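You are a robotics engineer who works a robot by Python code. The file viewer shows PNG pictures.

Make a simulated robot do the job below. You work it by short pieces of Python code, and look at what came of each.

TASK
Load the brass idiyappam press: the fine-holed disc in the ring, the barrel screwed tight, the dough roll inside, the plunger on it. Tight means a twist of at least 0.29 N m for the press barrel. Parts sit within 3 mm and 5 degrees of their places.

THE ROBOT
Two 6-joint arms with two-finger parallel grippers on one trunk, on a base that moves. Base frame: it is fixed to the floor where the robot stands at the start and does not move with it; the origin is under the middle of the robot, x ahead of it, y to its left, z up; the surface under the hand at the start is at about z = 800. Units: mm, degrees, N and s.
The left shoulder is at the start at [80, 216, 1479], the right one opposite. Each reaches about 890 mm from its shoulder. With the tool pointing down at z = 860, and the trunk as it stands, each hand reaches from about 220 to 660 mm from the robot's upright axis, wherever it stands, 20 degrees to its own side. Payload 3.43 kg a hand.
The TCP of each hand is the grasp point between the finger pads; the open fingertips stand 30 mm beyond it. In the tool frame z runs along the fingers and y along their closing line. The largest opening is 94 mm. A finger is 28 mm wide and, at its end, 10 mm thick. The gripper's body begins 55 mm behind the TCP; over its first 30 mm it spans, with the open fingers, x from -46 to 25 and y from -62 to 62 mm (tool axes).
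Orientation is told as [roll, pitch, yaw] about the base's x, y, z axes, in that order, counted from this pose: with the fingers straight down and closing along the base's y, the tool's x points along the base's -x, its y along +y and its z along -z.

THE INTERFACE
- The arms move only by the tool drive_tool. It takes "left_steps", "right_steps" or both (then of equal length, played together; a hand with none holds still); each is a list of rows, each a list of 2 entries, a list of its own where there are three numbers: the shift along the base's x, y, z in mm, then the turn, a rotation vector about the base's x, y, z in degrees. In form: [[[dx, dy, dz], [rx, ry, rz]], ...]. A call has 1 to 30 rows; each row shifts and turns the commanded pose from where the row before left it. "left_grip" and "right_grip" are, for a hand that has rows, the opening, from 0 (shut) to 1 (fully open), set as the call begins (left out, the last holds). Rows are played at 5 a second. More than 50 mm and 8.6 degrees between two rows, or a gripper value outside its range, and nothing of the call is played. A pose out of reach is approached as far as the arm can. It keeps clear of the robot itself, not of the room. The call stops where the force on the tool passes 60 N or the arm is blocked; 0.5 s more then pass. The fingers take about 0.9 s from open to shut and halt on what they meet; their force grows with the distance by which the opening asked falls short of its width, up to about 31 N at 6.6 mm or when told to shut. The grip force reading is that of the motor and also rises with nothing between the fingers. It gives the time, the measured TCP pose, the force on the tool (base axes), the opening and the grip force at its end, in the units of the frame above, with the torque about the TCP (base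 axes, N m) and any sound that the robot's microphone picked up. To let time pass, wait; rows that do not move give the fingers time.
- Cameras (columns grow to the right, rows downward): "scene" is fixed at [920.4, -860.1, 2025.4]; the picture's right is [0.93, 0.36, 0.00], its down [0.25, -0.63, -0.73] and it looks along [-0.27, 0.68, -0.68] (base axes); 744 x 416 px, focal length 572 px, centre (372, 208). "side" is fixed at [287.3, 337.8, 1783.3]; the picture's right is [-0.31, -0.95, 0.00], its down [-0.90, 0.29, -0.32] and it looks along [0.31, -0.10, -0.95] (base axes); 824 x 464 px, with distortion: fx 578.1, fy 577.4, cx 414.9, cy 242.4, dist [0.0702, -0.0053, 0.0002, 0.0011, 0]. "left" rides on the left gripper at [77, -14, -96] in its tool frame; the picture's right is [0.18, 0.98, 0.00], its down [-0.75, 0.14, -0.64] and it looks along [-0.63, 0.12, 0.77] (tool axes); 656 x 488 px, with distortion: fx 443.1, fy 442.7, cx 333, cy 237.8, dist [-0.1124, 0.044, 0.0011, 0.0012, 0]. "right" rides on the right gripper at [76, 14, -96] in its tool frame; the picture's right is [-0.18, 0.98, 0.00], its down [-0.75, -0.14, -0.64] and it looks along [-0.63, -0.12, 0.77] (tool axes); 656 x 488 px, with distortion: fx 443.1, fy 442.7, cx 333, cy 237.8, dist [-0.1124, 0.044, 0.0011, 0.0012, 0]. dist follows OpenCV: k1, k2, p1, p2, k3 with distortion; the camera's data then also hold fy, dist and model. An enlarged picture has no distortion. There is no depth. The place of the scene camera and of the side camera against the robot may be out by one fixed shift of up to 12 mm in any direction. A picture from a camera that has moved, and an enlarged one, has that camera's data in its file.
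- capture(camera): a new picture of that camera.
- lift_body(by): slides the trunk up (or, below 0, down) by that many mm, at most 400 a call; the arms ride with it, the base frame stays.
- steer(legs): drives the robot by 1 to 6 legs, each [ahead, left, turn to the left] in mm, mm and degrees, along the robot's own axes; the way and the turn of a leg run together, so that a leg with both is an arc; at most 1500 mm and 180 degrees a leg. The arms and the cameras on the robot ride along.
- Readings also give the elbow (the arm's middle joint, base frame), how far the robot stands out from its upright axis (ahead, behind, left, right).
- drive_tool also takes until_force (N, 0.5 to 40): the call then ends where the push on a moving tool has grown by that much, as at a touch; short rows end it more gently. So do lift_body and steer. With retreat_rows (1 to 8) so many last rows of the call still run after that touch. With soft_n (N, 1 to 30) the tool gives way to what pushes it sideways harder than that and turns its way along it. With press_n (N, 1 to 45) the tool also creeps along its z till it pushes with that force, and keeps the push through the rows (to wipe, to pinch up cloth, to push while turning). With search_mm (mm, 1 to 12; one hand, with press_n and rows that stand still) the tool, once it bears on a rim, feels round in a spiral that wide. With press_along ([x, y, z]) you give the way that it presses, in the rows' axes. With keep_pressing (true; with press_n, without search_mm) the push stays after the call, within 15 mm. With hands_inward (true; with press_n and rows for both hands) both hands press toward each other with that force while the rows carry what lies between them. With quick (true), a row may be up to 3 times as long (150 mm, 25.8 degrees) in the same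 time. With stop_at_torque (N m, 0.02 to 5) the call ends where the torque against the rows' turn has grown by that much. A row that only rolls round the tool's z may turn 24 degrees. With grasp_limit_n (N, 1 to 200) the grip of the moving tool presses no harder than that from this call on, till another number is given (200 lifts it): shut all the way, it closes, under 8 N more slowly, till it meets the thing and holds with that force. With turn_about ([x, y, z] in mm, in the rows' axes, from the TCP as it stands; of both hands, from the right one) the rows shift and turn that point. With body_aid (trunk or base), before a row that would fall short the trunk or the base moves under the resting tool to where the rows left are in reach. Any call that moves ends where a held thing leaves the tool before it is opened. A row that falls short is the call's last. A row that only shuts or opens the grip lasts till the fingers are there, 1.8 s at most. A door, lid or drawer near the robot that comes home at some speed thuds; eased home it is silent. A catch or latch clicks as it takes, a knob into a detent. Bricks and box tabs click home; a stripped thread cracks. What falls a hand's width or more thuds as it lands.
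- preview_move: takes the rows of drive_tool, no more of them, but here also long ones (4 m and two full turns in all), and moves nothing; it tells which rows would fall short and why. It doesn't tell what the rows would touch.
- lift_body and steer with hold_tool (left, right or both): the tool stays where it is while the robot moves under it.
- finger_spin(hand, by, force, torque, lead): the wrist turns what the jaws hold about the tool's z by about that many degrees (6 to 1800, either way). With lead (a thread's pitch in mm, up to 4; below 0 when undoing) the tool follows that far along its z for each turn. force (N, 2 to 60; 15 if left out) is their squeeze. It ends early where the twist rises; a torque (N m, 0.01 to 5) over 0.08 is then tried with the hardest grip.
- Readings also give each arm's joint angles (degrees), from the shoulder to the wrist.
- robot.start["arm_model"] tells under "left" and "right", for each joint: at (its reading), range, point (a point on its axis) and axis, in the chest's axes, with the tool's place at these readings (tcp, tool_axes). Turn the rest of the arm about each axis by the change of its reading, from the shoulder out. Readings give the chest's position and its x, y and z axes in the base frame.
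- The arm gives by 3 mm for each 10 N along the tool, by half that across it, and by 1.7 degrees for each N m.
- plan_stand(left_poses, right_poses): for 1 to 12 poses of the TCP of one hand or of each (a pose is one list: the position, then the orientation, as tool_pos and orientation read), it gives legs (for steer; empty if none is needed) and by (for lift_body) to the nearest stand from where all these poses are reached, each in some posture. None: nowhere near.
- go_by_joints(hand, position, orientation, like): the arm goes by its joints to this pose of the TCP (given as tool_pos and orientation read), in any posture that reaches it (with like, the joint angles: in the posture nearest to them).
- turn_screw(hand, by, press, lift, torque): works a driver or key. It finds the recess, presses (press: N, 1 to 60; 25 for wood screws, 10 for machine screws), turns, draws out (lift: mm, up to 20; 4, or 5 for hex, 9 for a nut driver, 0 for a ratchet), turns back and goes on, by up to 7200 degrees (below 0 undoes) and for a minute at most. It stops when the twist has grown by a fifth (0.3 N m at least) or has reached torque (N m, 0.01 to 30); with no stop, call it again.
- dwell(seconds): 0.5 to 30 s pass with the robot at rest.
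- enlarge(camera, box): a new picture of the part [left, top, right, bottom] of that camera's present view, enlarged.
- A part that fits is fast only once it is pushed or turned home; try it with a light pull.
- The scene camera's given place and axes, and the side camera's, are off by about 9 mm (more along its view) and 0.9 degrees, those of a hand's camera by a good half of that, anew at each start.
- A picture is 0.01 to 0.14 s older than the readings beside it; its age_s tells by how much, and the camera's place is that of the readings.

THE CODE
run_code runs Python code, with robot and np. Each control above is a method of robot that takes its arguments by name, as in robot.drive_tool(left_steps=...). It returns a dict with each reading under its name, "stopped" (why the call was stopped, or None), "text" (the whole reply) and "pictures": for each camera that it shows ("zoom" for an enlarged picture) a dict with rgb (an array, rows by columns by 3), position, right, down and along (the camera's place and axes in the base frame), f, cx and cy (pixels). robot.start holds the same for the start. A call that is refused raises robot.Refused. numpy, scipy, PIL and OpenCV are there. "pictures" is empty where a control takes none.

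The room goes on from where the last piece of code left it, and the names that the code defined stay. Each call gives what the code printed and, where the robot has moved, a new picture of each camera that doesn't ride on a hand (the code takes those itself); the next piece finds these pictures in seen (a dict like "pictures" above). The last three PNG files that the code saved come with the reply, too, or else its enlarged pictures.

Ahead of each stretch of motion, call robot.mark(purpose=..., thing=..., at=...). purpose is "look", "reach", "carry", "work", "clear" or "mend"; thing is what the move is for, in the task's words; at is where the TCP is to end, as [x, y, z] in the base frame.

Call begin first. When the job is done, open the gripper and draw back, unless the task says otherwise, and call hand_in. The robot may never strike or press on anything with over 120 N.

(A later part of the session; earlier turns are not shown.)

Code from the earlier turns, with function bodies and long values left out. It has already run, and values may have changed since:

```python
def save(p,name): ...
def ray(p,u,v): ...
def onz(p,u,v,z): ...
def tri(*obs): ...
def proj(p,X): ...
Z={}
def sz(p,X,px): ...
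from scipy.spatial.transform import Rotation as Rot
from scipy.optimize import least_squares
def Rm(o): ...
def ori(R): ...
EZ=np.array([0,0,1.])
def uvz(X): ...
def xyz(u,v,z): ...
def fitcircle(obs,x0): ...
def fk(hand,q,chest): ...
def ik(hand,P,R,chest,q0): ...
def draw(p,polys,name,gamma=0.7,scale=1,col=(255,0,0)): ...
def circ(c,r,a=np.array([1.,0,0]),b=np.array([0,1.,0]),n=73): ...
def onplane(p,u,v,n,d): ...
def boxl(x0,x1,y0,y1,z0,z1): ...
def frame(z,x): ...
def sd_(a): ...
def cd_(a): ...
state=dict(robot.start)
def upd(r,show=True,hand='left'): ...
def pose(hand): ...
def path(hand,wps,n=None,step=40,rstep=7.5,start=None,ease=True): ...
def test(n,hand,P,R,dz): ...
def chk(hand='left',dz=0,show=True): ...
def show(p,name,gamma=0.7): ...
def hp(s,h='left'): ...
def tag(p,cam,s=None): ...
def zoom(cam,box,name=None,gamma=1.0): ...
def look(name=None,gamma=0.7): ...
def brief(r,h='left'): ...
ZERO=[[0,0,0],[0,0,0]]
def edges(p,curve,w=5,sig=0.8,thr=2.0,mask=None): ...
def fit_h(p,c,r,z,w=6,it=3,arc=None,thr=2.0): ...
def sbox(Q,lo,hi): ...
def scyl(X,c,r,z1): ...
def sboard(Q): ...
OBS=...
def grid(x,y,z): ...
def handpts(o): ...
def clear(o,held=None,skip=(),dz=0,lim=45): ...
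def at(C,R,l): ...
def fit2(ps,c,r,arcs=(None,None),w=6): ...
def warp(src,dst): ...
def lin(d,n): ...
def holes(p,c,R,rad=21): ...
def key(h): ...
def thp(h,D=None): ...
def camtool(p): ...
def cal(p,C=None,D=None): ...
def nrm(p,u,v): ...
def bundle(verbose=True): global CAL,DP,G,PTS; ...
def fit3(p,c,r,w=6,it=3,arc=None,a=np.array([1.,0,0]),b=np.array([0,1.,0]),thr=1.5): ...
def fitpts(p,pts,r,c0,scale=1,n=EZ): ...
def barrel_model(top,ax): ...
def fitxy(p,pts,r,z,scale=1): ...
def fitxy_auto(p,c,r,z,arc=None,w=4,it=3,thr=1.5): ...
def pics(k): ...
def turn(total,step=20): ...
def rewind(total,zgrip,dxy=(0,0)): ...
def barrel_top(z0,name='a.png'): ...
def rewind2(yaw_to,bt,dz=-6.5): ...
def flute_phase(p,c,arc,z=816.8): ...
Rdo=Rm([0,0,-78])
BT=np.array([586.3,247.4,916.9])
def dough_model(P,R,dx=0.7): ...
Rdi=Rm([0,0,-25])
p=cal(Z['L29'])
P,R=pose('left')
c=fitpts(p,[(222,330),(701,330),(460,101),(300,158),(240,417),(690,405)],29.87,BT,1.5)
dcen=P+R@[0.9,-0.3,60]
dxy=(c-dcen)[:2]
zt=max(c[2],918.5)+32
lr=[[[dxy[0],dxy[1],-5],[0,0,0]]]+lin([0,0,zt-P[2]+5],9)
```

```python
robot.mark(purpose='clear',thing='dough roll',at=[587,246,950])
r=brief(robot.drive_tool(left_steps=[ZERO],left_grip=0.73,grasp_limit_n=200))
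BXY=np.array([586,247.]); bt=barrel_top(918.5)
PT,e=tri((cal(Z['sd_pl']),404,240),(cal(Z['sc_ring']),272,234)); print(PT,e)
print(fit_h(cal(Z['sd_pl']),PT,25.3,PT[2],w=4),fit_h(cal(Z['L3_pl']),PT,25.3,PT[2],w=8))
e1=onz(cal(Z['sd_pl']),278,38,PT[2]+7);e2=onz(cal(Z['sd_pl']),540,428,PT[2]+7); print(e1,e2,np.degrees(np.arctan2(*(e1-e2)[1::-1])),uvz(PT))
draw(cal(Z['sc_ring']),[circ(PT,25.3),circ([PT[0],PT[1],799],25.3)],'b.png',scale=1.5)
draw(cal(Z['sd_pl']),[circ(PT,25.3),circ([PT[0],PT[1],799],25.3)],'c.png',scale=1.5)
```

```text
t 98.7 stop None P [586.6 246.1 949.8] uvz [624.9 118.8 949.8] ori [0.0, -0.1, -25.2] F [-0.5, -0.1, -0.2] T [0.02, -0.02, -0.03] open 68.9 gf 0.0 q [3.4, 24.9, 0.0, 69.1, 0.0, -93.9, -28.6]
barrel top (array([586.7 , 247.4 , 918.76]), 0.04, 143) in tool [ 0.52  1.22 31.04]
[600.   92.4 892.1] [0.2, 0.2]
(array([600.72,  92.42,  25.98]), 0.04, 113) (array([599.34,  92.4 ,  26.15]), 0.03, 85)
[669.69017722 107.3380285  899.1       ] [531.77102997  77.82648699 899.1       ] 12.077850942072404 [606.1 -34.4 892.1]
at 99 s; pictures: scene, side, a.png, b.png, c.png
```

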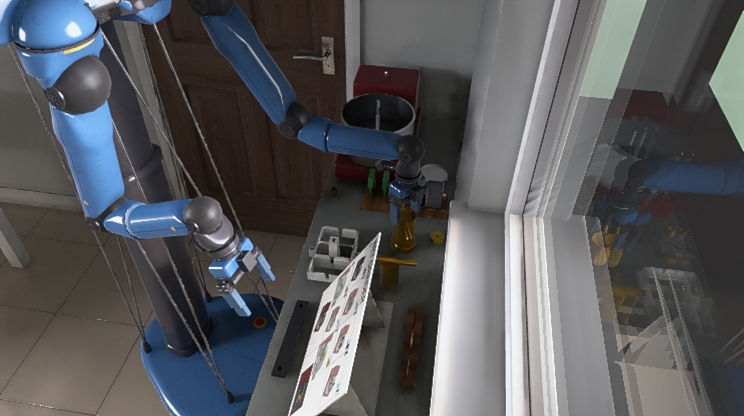

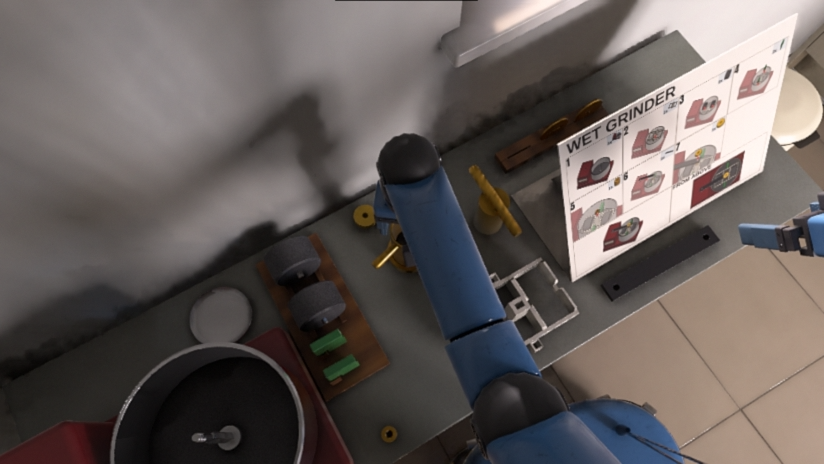

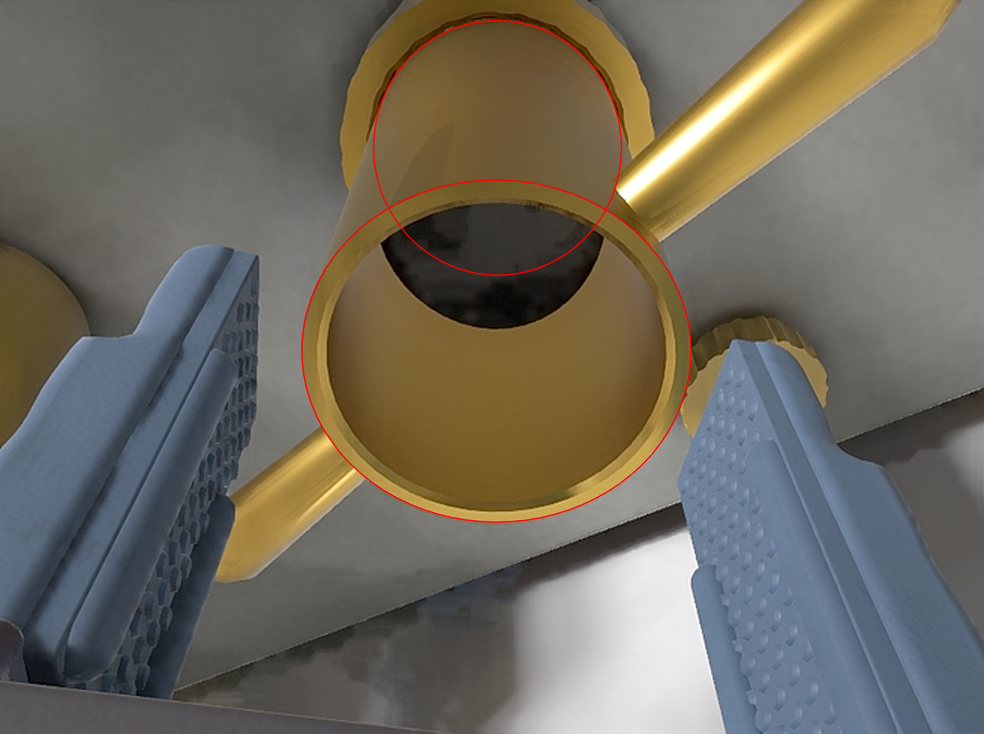

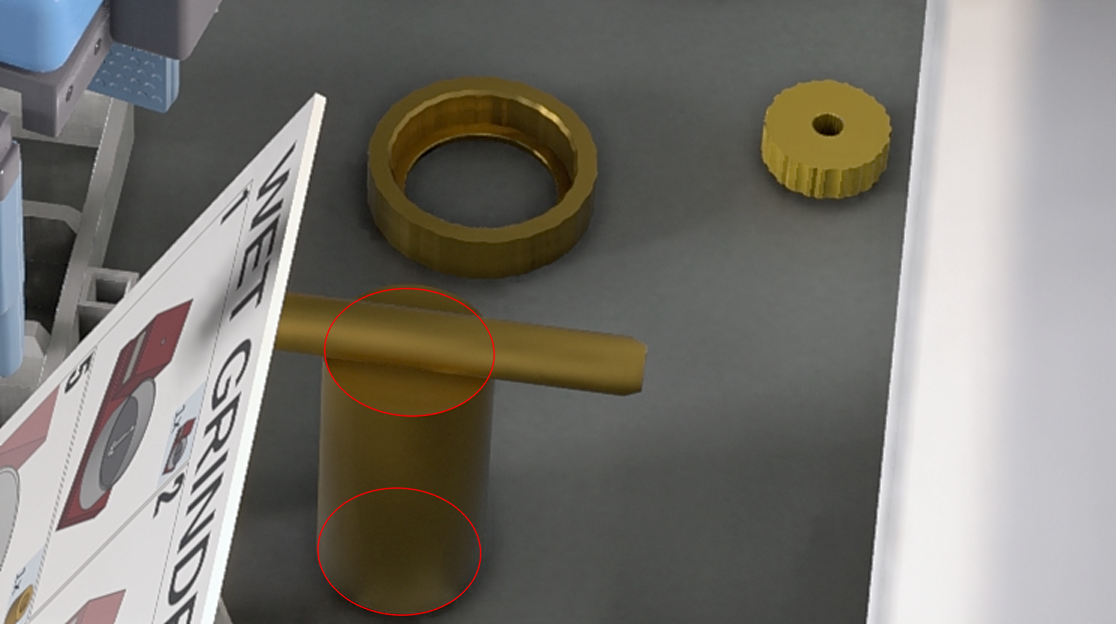

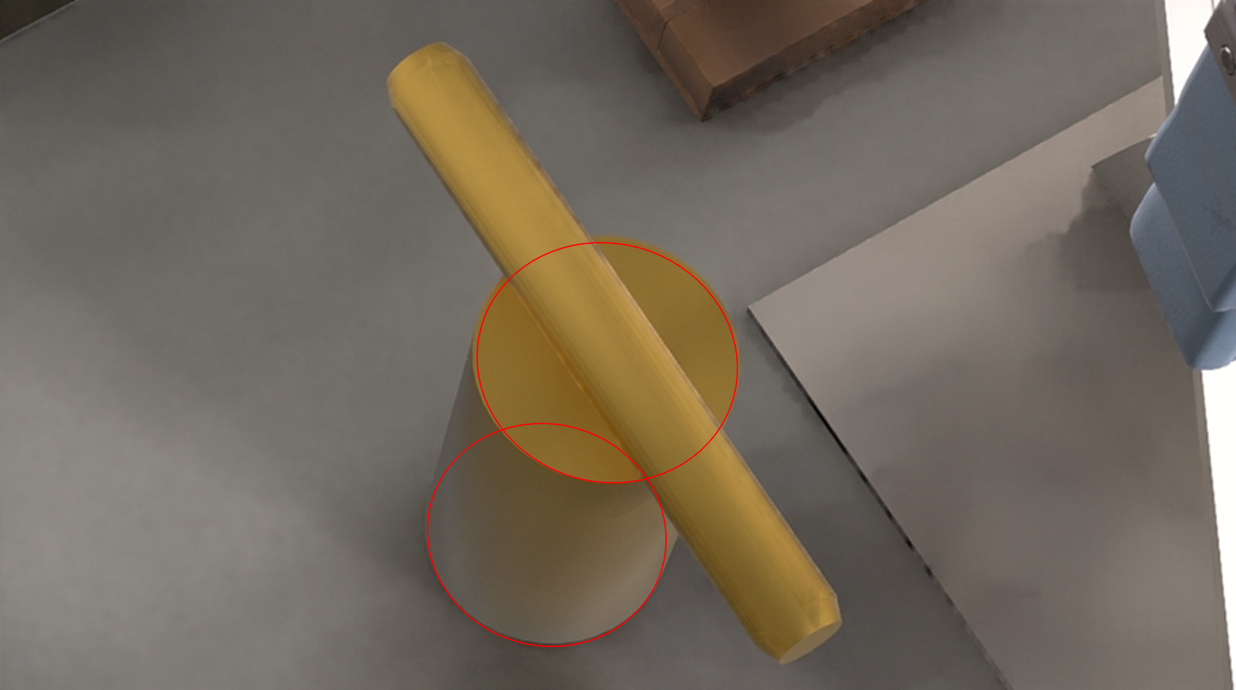

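```python
BTH=bt.copy()
Rp=Rm([0,0,12]); P,R=pose('left')
lr=path('left',[(P+[1,-14,12],Rm([0,0,-21])),(np.array([597,150,962.]),Rm([0,0,1])),(np.array([599.8,93.5,948]),Rp)],step=36); clear(69)
robot.mark(purpose='reach',thing='plunger',at=[600,92,896])
r=brief(robot.drive_tool(left_steps=lr))
look(); ST31=dict(state); Z['L31']=zoom('left',[170,0,510,253]); p=cal(Z['L31']); P,R=pose('left')
draw(p,[circ(PT+[0,0,2],25.9),circ([PT[0],PT[1],803],25.9)],'a.png',scale=1.5)
Z['sd31']=zoom('side',[330,185,497,279],'b.png',0.6)
```

```text
rows 7 ikerr 0.0 qmin [-13.  25.   0.  59.   0. -95. -29.] qmax [  3.  31.   0.  70.   0. -90.  25.]
{('hand', 'barrel'): (4, 0), ('hand', 'plunger'): (14, 6), ('hand', 'board'): (10, 7)}
t 100.7 stop None P [597.7  94.1 947.5] uvz [604.2 -32.2 947.5] ori [0.2, 0.0, 12.1] F [1.5, -0.9, -0.3] T [0.0, 0.04, -0.03] open 68.9 gf 0.1 q [-13.4, 30.3, 0.0, 59.9, -0.3, -90.4, 25.6]
at 101 s; pictures: scene, side, a.png, b.png
```

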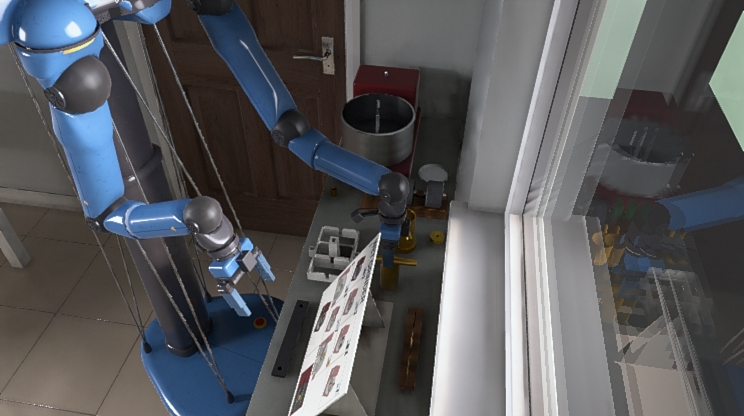

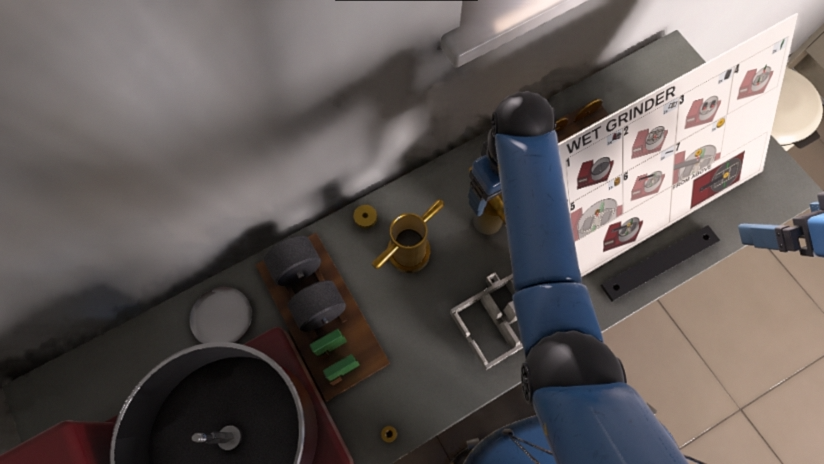

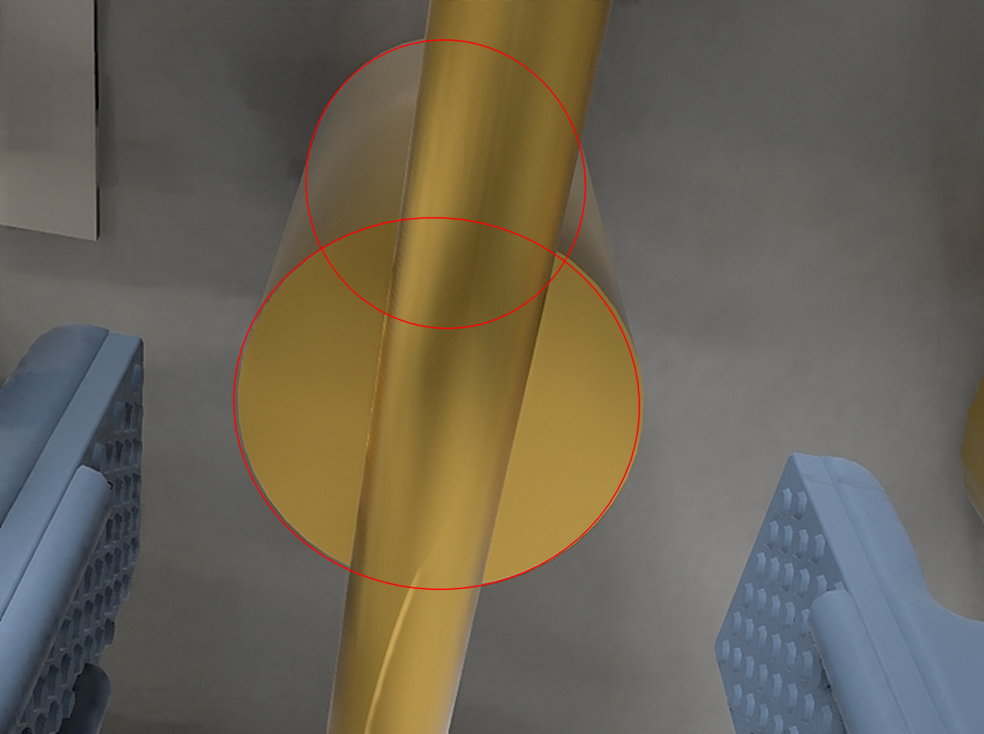

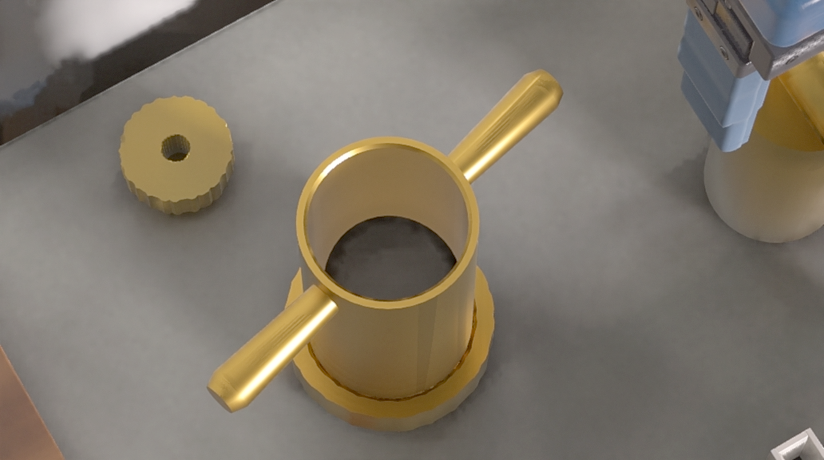

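```python
for z in (855,860,863,868): print(z,np.linalg.norm((onz(cal(Z['sd31']),390,216,z)-BT)[:2]).round(1))
f=fit3(p,PT+[0,.4,2],25.9,w=4); print(f)
lr=path('left',[(np.array([f[0][0],f[0][1],897.5]),Rp)],n=3); clear(69,skip=('plunger',))
r=brief(robot.drive_tool(left_steps=lr))
r=brief(robot.drive_tool(left_steps=[ZERO],left_grip=0))
look(); ST32=dict(state); Z['L32']=zoom('left',[130,10,550,322]); p=cal(Z['L32']); P,R=pose('left')
f=fit3(p,[P[0],P[1],894.3],25.9,w=8); print(f,R.T@(f[0]-P))
draw(p,[circ(f[0],25.9),circ(f[0]-[0,0,91],25.9)],'a.png',scale=1.5)
```

```text
855 25.1
860 23.3
863 22.2
868 20.3
(array([599.66,  92.81, 893.91]), 0.0, 115)
rows 3 ikerr 0.0 qmin [-13.  30.   0.  45.  -0. -90.  25.] qmax [-13.  33.   0.  59.   0. -78.  25.]
{('hand', 'board'): (10, 0), ('hand', 'barrel'): (23, 2), ('arm', 'board'): (39, 3)}
t 101.8 stop None P [599.5  93.2 897.5] uvz [605.8 -33.5 897.5] ori [-0.1, 0.1, 12.0] F [-0.4, -0.2, -1.1] T [0.01, 0.02, 0.01] open 68.9 gf 0.0 q [-13.2, 33.4, 0.0, 45.4, 0.2, -78.8, 25.2]
t 103.0 stop None P [599.6  92.7 897.6] uvz [605.8 -34.  897.6] ori [0.0, 0.1, 12.0] F [-0.3, -1.1, 1.0] T [0.09, 0.02, 0.01] open 52.0 gf 31.1 q [-13.2, 33.6, 0.0, 45.1, 0.1, -78.8, 25.3]
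(array([598.57,  92.4 , 893.99]), 0.07, 104) [ 1.06356327 -0.07929524  3.61186177]
at 103 s; pictures: scene, side, a.png
```

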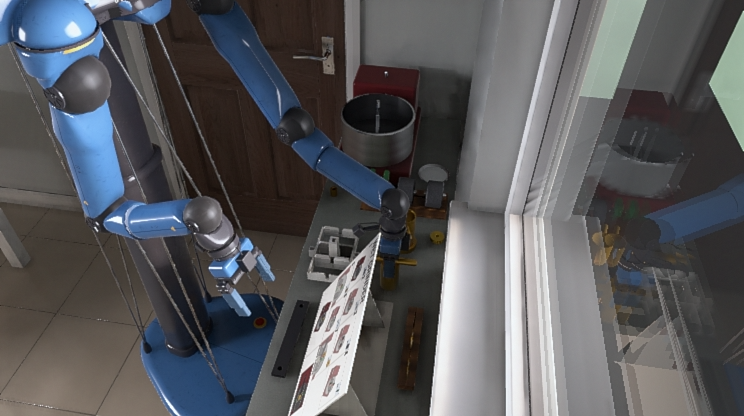

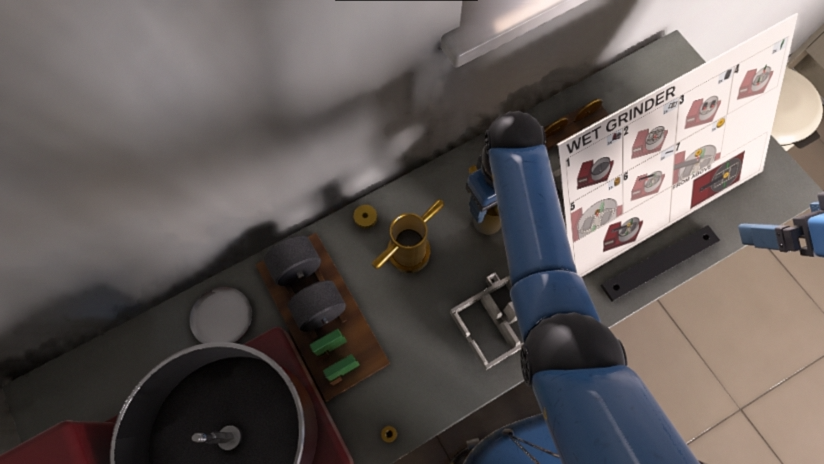

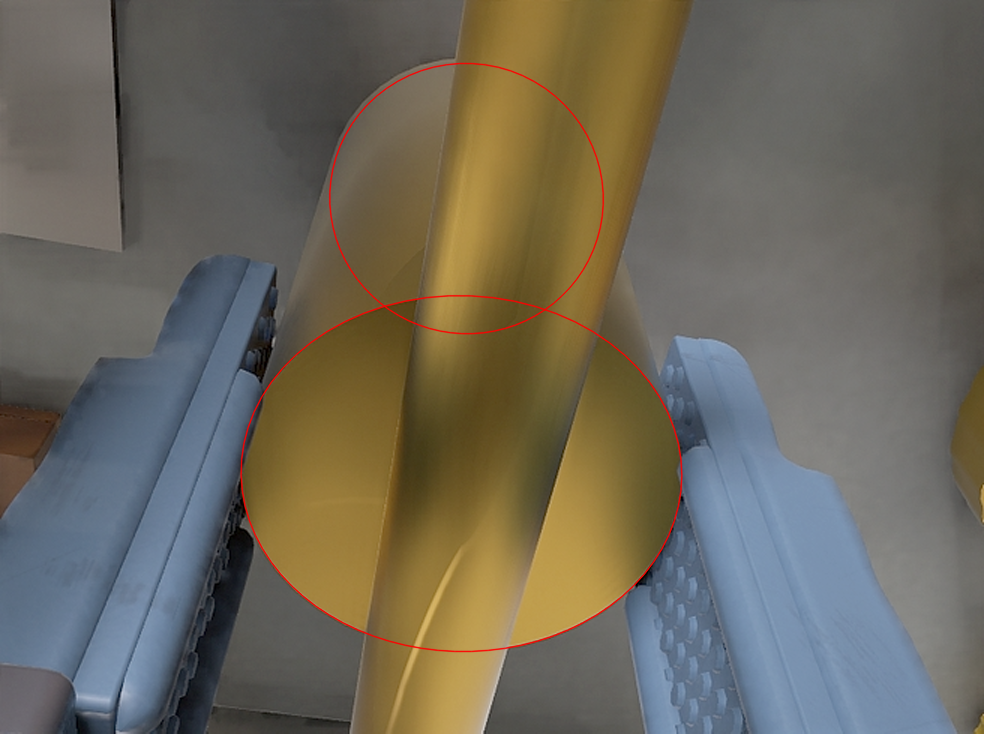

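```python
pl=R.T@(f[0]-P); paxl=R.T@EZ
d=onz(cal(Z['sd31']),550,82,901.6)-onz(cal(Z['sd31']),219,400,901.6); haz=np.degrees(np.arctan2(d[1],d[0])); print(haz)
Rq=Rm([0,0,haz])
heldP=np.vstack([circ(pl+[0,0,z],26,n=17) for z in (0,30,60,94)]+[pl+[s,0,-7] for s in (-72,-50,50,72)])
lw=[(P+[0,2,22],R),(np.array([597,110,1005.]),Rm([0,0,7])),(np.array([592,165,1037.]),Rm([0,0,-22])),(np.array([BTH[0],BTH[1],1026.])-Rq@[pl[0],pl[1],0],Rq)]
lr=path('left',lw,step=36,rstep=8); clear(52,heldP,skip=('plunger',)); print(np.round([x[0]+[x[1][2]] for x in lr],1))
```

```text
-62.06001719072847
rows 13 ikerr 0.0 qmin [ -13.   26.    0.   45.    0. -108.  -66.] qmax [  3.  34.   0.  81.   0. -79.  25.]
{('hand', 'board'): (11, 1), ('hand', 'barrel'): (31, 1), ('arm', 'board'): (39, 0), ('held', 'counter'): (1, 0), ('held', 'barrel'): (9, 13)}
[[ 0.   1.5 17.4  0. ]
 [-0.5  4.6 38.5 -1.7]
 [-1.3  6.4 37.4 -2. ]
 [-1.3  8.6 19.5 -4.2]
 [-1.4 13.1 12.4 -7.8]
 [-1.4 16.1  9.2 -7.8]
 [-1.3 16.6  4.7 -7.8]
 [-1.1 15.4  0.3 -7.8]
 [-1.  15.5 -0.3 -7.8]
 [-1.  15.7 -1.1 -7.8]
 [-0.9 15.9 -2.4 -7.8]
 [-0.8 16.2 -4.2 -7.8]
 [-0.4  8.2 -2.9 -3.9]]
at 103 s; pictures: none, as the robot has not moved
```

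```python
robot.mark(purpose='carry',thing='plunger',at=[587,247,963])
r=brief(robot.drive_tool(left_steps=lr))
look(); ST33=dict(state); Z['L33']=zoom('left',[130,10,550,322]); Z['L33z']=zoom('left',[230,0,450,164]); p=cal(Z['L33z']); P,R=pose('left')
def pl_model(P,R): return [P+circ(pl-paxl*z,25.9)@R.T for z in (0,93)]
draw(p,pl_model(P,R)+[circ(BTH,29.87)],'a.png',scale=1.5)
Z['sc33']=zoom('scene',[345,165,469,235]); draw(cal(Z['sc33']),pl_model(P-[0,0,2],R)+[circ(BT,29.87)],'b.png',scale=2)
Z['sd33']=zoom('side',[340,185,477,262]); draw(cal(Z['sd33']),pl_model(P-[0,0,2],R)+[circ(BT,29.87)],'c.png',scale=1.5)
f=fit3(cal(Z['L33']),P+R@pl,25.9,w=6); print(R.T@(f[0]-P),R@paxl)
```

```text
t 106.0 stop None P [ 588.3  246.  1026.3] uvz [ 626.6  118.3 1026.3] ori [-0.2, -0.1, -62.2] F [0.1, 0.6, -3.2] T [0.0, 0.0, 0.01] open 52.0 gf 31.2 q [3.3, 26.5, 0.0, 80.3, 0.0, -106.8, -65.6]
[ 1.00684108 -0.12683484  3.61871303] [0.00145977 0.00471575 0.99998782]
at 106 s; pictures: scene, side, a.png, b.png, c.png
```

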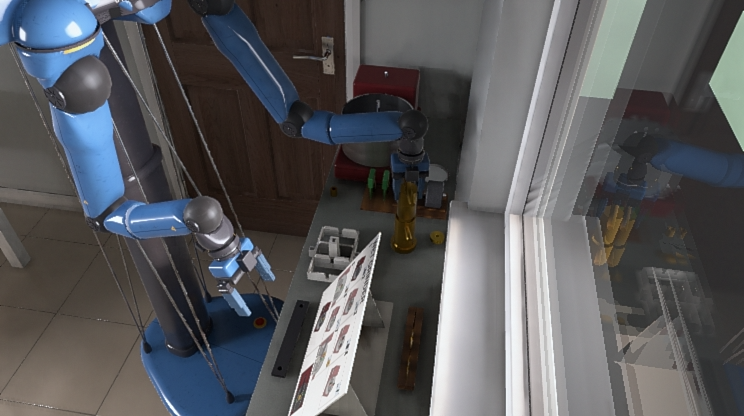

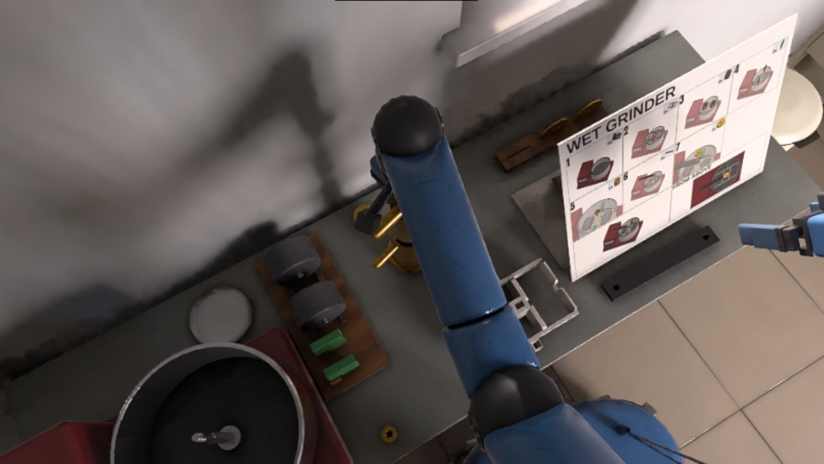

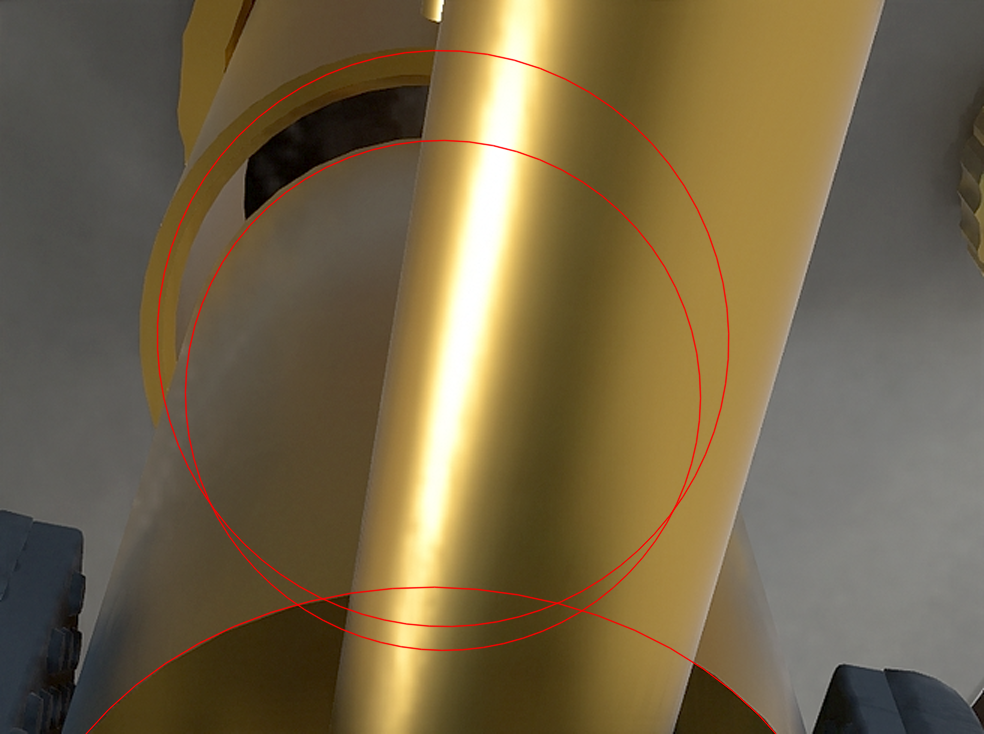

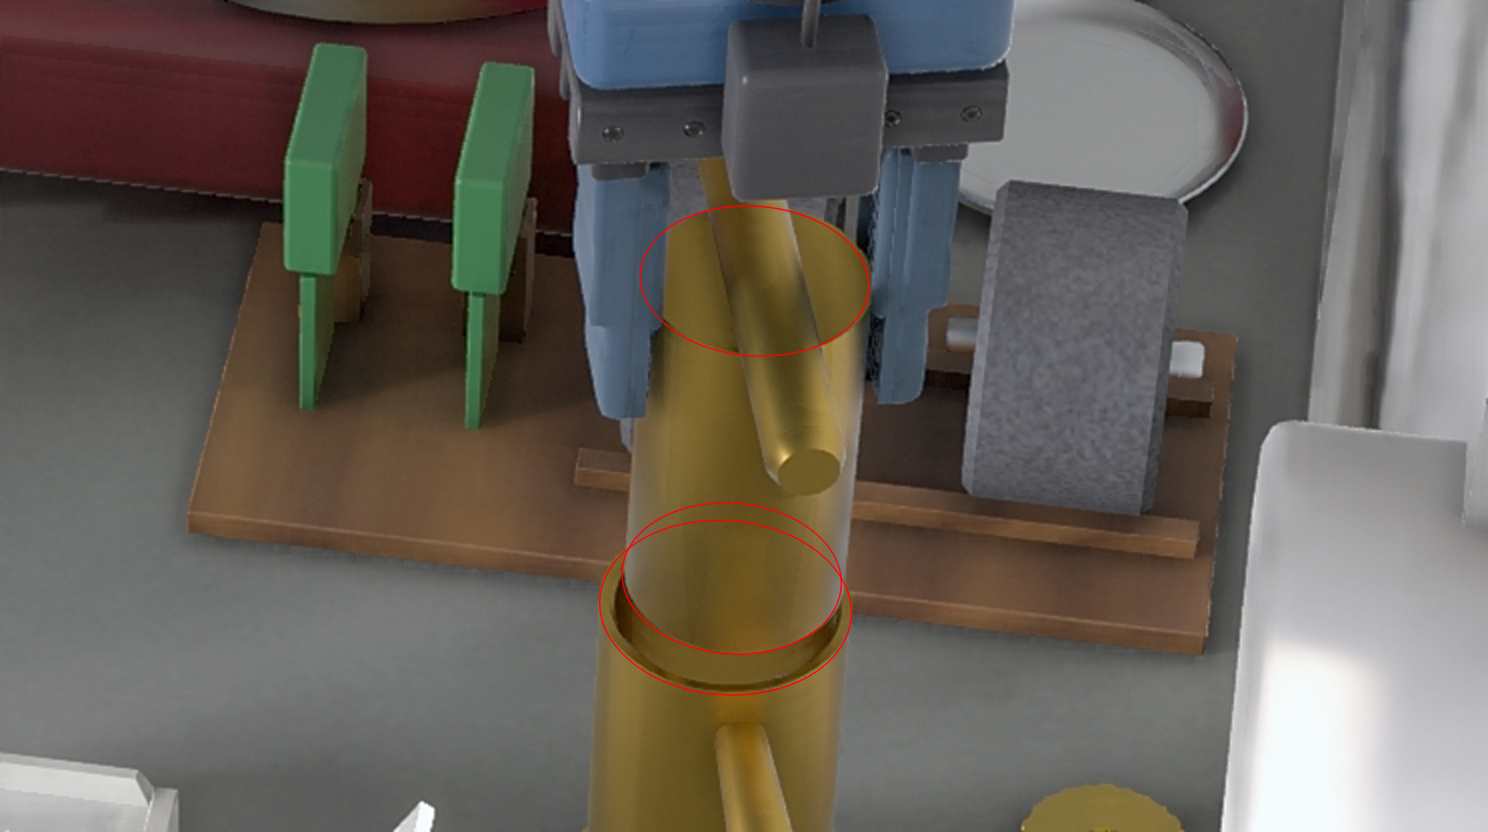

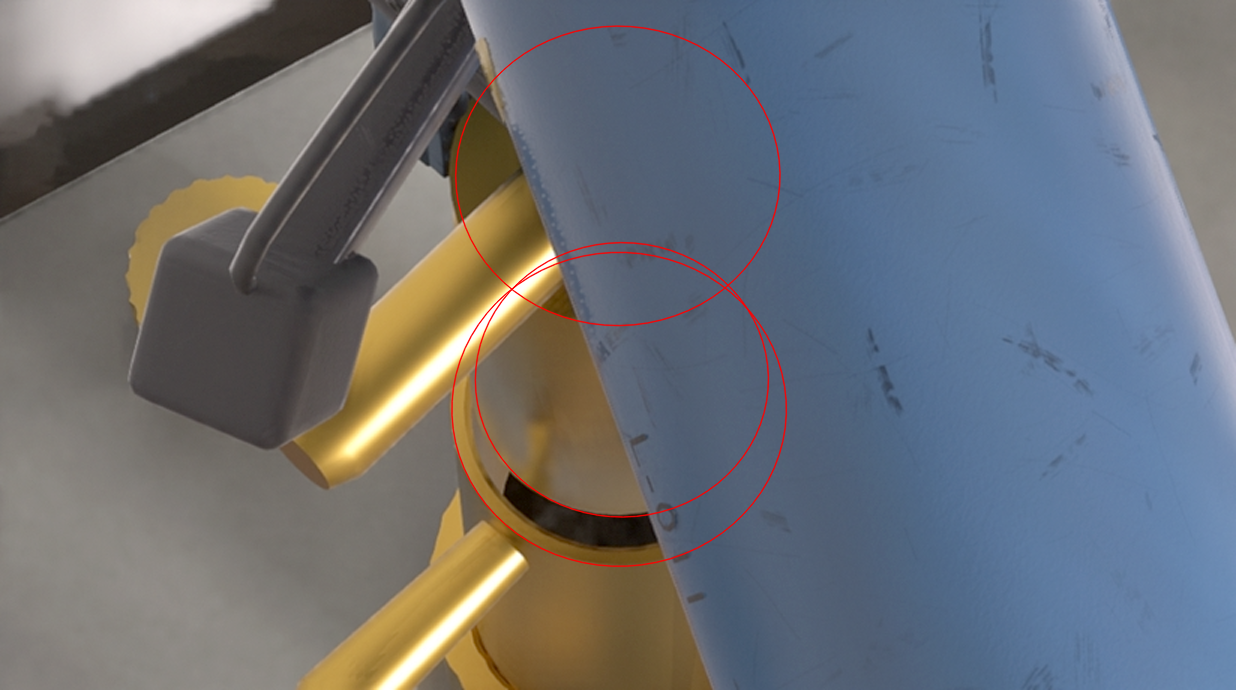

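```python
def fitxy(p,pts,r,z,scale=1):
    Q=np.array([onz(p,u/scale,v/scale,z) for u,v in pts])
    s=least_squares(lambda x:np.hypot(Q[:,0]-x[0],Q[:,1]-x[1])-r,[586,247.]); return s.x.round(2),np.abs(s.fun).max().round(2)
pb=P+R@(pl-paxl*93); print(pb)
for z in (918,919.5):
    c=fitxy(p,[(140,330),(150,405),(430,47),(300,76),(200,156)],29.87,z,1.5)[0]; print(z,c,fitxy_auto(p,c,29.87,z,arc=[(135,225)]))
print('pl hand',fitxy_auto(p,pb,25.9,pb[2],arc=[(135,175)],w=5))
print('pl scene',fitxy(cal(Z['sc33']),[(624,568),(846,585),(738,653),(650,622),(820,630)],25.9,pb[2]-2,2),'barrel',fitxy_auto(cal(Z['sc33']),BT,29.87,BT[2],w=2.5,arc=[(190,30)]))
print('pl side',fitxy(cal(Z['sd33']),[(510,473),(560,504),(620,515),(648,513),(473,375)],25.9,pb[2]-2,1.5),'barrel',fitxy_auto(cal(Z['sd31']),BT,29.87,BT[2],w=2.5))
```

```text
[587.58985496 246.45380417 929.68771944]
918 [585.28 246.33] (array([585.21, 246.23]), 0.03, 37)
919.5 [585.25 246.75] (array([585.16, 246.66]), 0.03, 37)
pl hand (array([587.08, 246.37]), 0.03, 16)
pl scene (array([588.55, 246.81]), np.float64(0.42)) barrel (array([585.87, 248.53]), 0.04, 80)
pl side (array([587.82, 246.89]), np.float64(0.28)) barrel (array([586.64, 247.51]), 0.12, 144)
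at 106 s; pictures: none, as the robot has not moved
```

```python
lr=[[[-2.1,0.3,-3],[0.15,-0.05,0]]]+lin([0,0,-12],4)+lin([0,0,-42],9)+lin([0,0,-12],5)
r=brief(robot.drive_tool(left_steps=lr,until_force=6))
look(); ST34=dict(state); Z['L34']=zoom('left',[130,10,550,322],'a.png',.7); Z['sc34']=zoom('scene',[340,175,480,254],'b.png',.7); Z['sd34']=zoom('side',[330,185,497,279],'c.png',0.7)
```

```text
t 110.4 stop stopped in row 19 (left hand): the force on the tool changed by as much as was asked; the commanded pose now lies on the row's line, as far along as the tool got P [586.6 245.4 962.5] uvz [624.8 118.1 962.5] ori [-0.1, 0.0, -62.1] F [0.1, 0.8, -1.5] T [-0.05, 0.0, -0.03] open 52.0 gf 30.9 q [3.4, 25.1, 0.0, 71.1, 0.0, -96.3, -65.5]
  >> stopped in row 19 (left hand): the force on the tool changed by as much as was asked; the commanded pose now lies on the row's line, as far along as the tool got
at 110 s; pictures: scene, side, a.png, b.png, c.png
```

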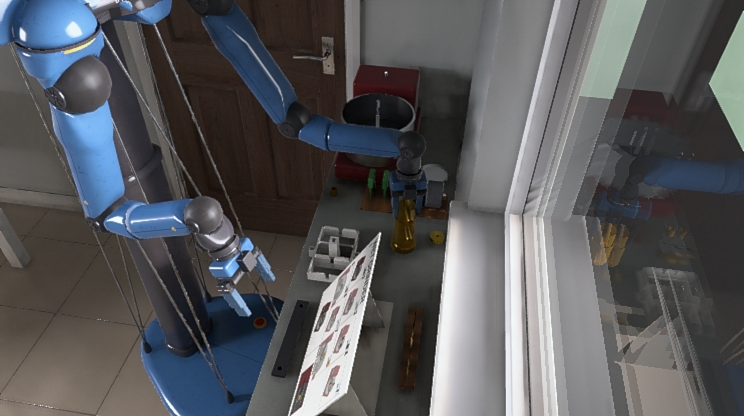

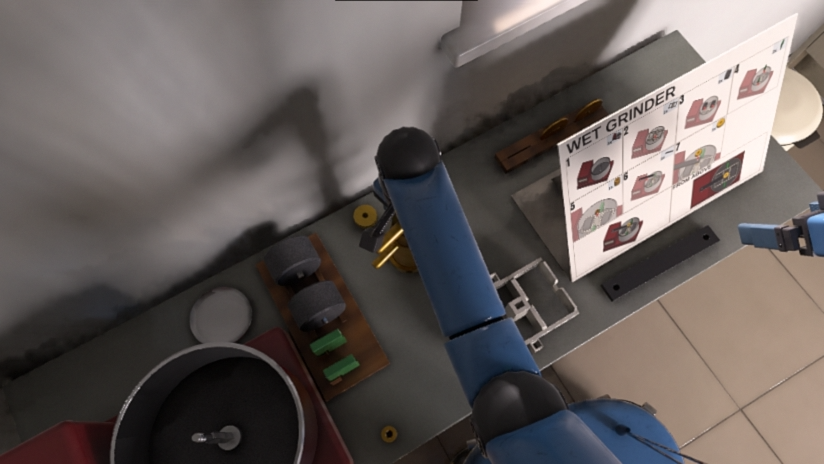

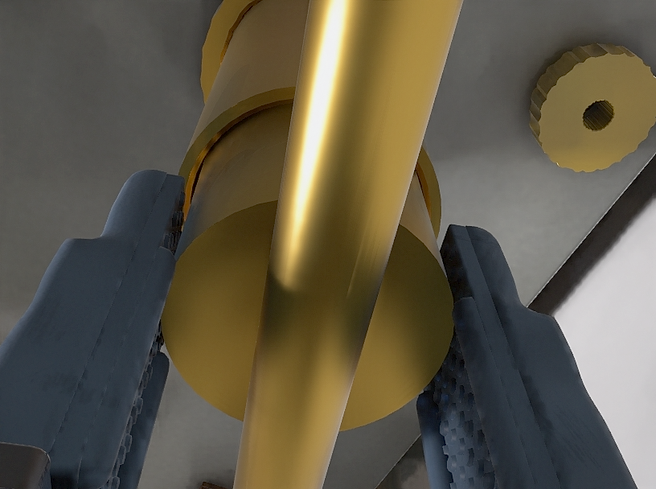

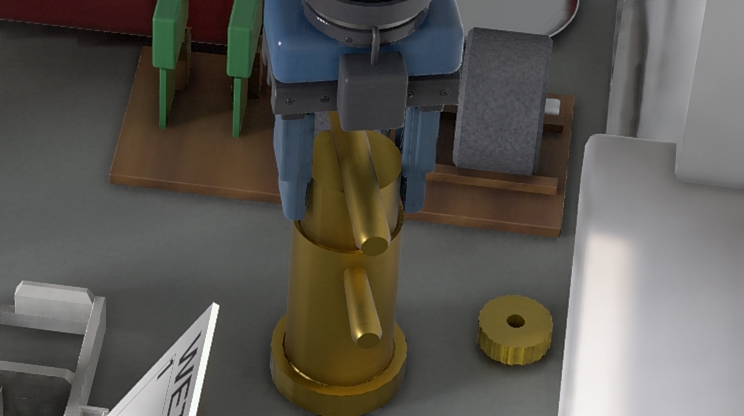

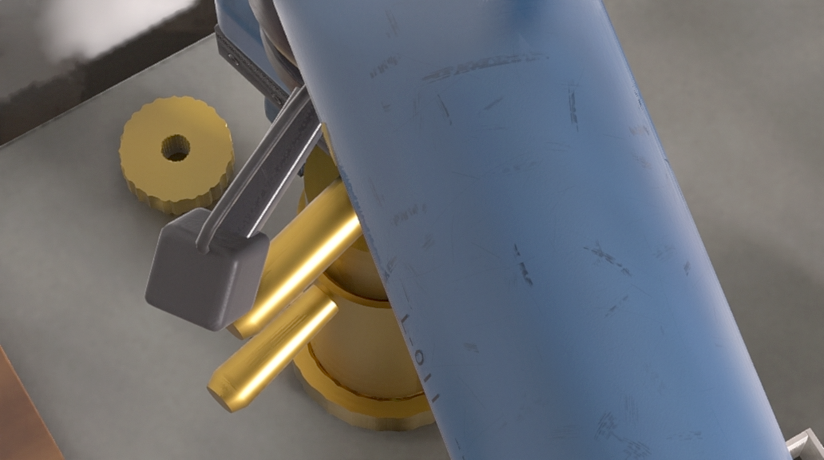

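```python
P,R=pose('left')
Rend=Rot.from_rotvec([0,-20,0],degrees=True).as_matrix()@R
lr=path('left',[(P+[0,0,62],R),(np.array([480,310,1045.]),Rend)],step=36); clear(72,skip=('plunger',)); print(np.round([x[0] for x in lr],1))
robot.mark(purpose='clear',thing='plunger',at=[480,310,1045])
r=brief(robot.drive_tool(left_steps=[ZERO],left_grip=0.8))
r=brief(robot.drive_tool(left_steps=lr))
Z['sc35']=zoom('scene',[335,180,475,259]); Z['sd35']=zoom('side',[330,185,497,279]); look('c.png')
Mo=[circ(BT,29.87),circ([BT[0],BT[1],816.8],37.8),circ([BT[0],BT[1],803.7+60+93.3],25.9)]
draw(cal(Z['sc35']),Mo,'a.png',scale=1.5); draw(cal(Z['sd35']),Mo,'b.png',scale=1.5)
```

```text
rows 7 ikerr 0.0 qmin [   3.    1.    0.   71.    0. -106.  -76.] qmax [ 16.  26.   0. 117.   5. -96. -65.]
{('hand', 'barrel'): (14, 0)}
[[  0.    0.   20.2]
 [  0.    0.   33.6]
 [ -2.3   1.4  12.9]
 [-16.1   9.8   7.5]
 [-28.7  17.4   5.2]
 [-38.   23.    2.7]
 [-21.5  13.    0.4]]
t 111.0 stop None P [586.7 245.3 962.2] uvz [624.9 118.  962.2] ori [0.0, 0.0, -62.1] F [0.4, 0.2, -0.3] T [0.04, -0.02, 0.01] open 75.1 gf 0.1 q [3.4, 25.2, 0.0, 70.9, 0.0, -96.1, -65.5]
t 112.8 stop None P [ 480.1  310.1 1046.2] uvz [ 534.1  203.5 1046.2] ori [17.8, -9.1, -63.5] F [-0.5, 0.4, -0.2] T [-0.03, -0.01, 0.0] open 75.1 gf 0.1 q [16.0, 1.5, 0.0, 116.9, 5.4, -99.0, -76.5]
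at 113 s; pictures: scene, side, c.png, a.png, b.png
```

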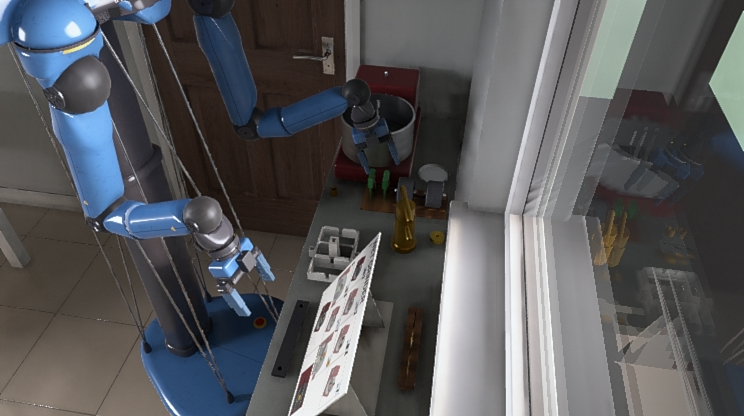

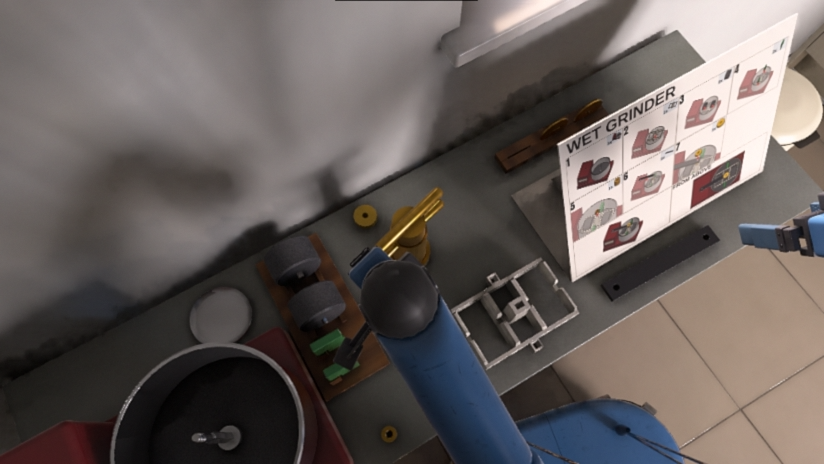

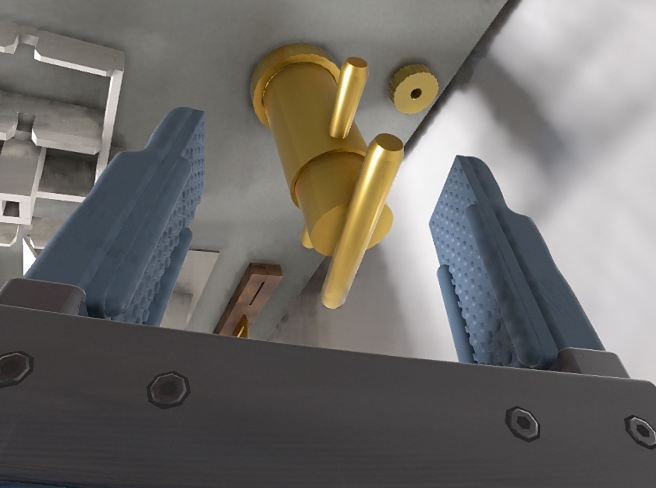

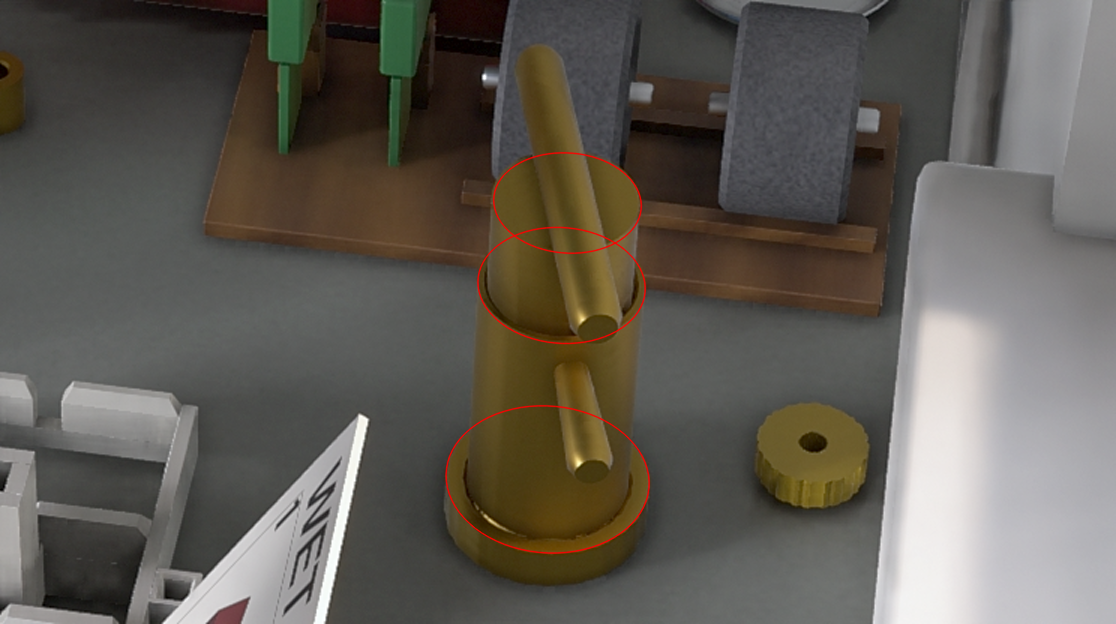

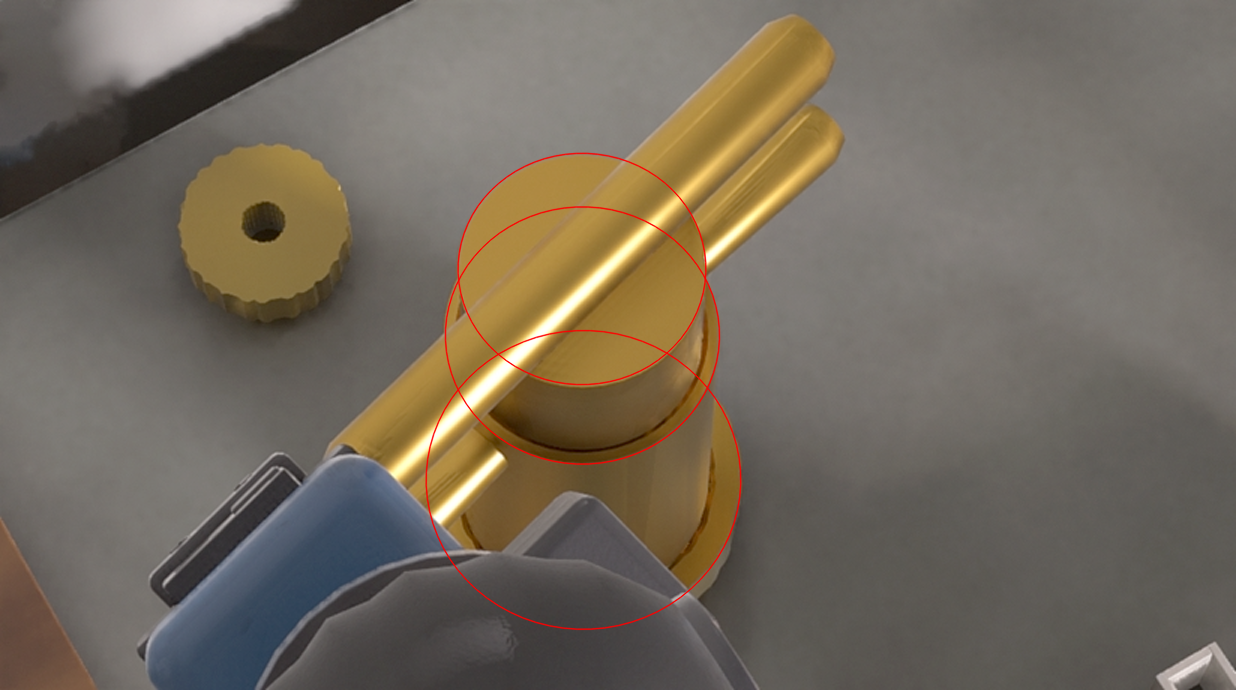

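Request:
hand_in()

```text
Handed in.
```

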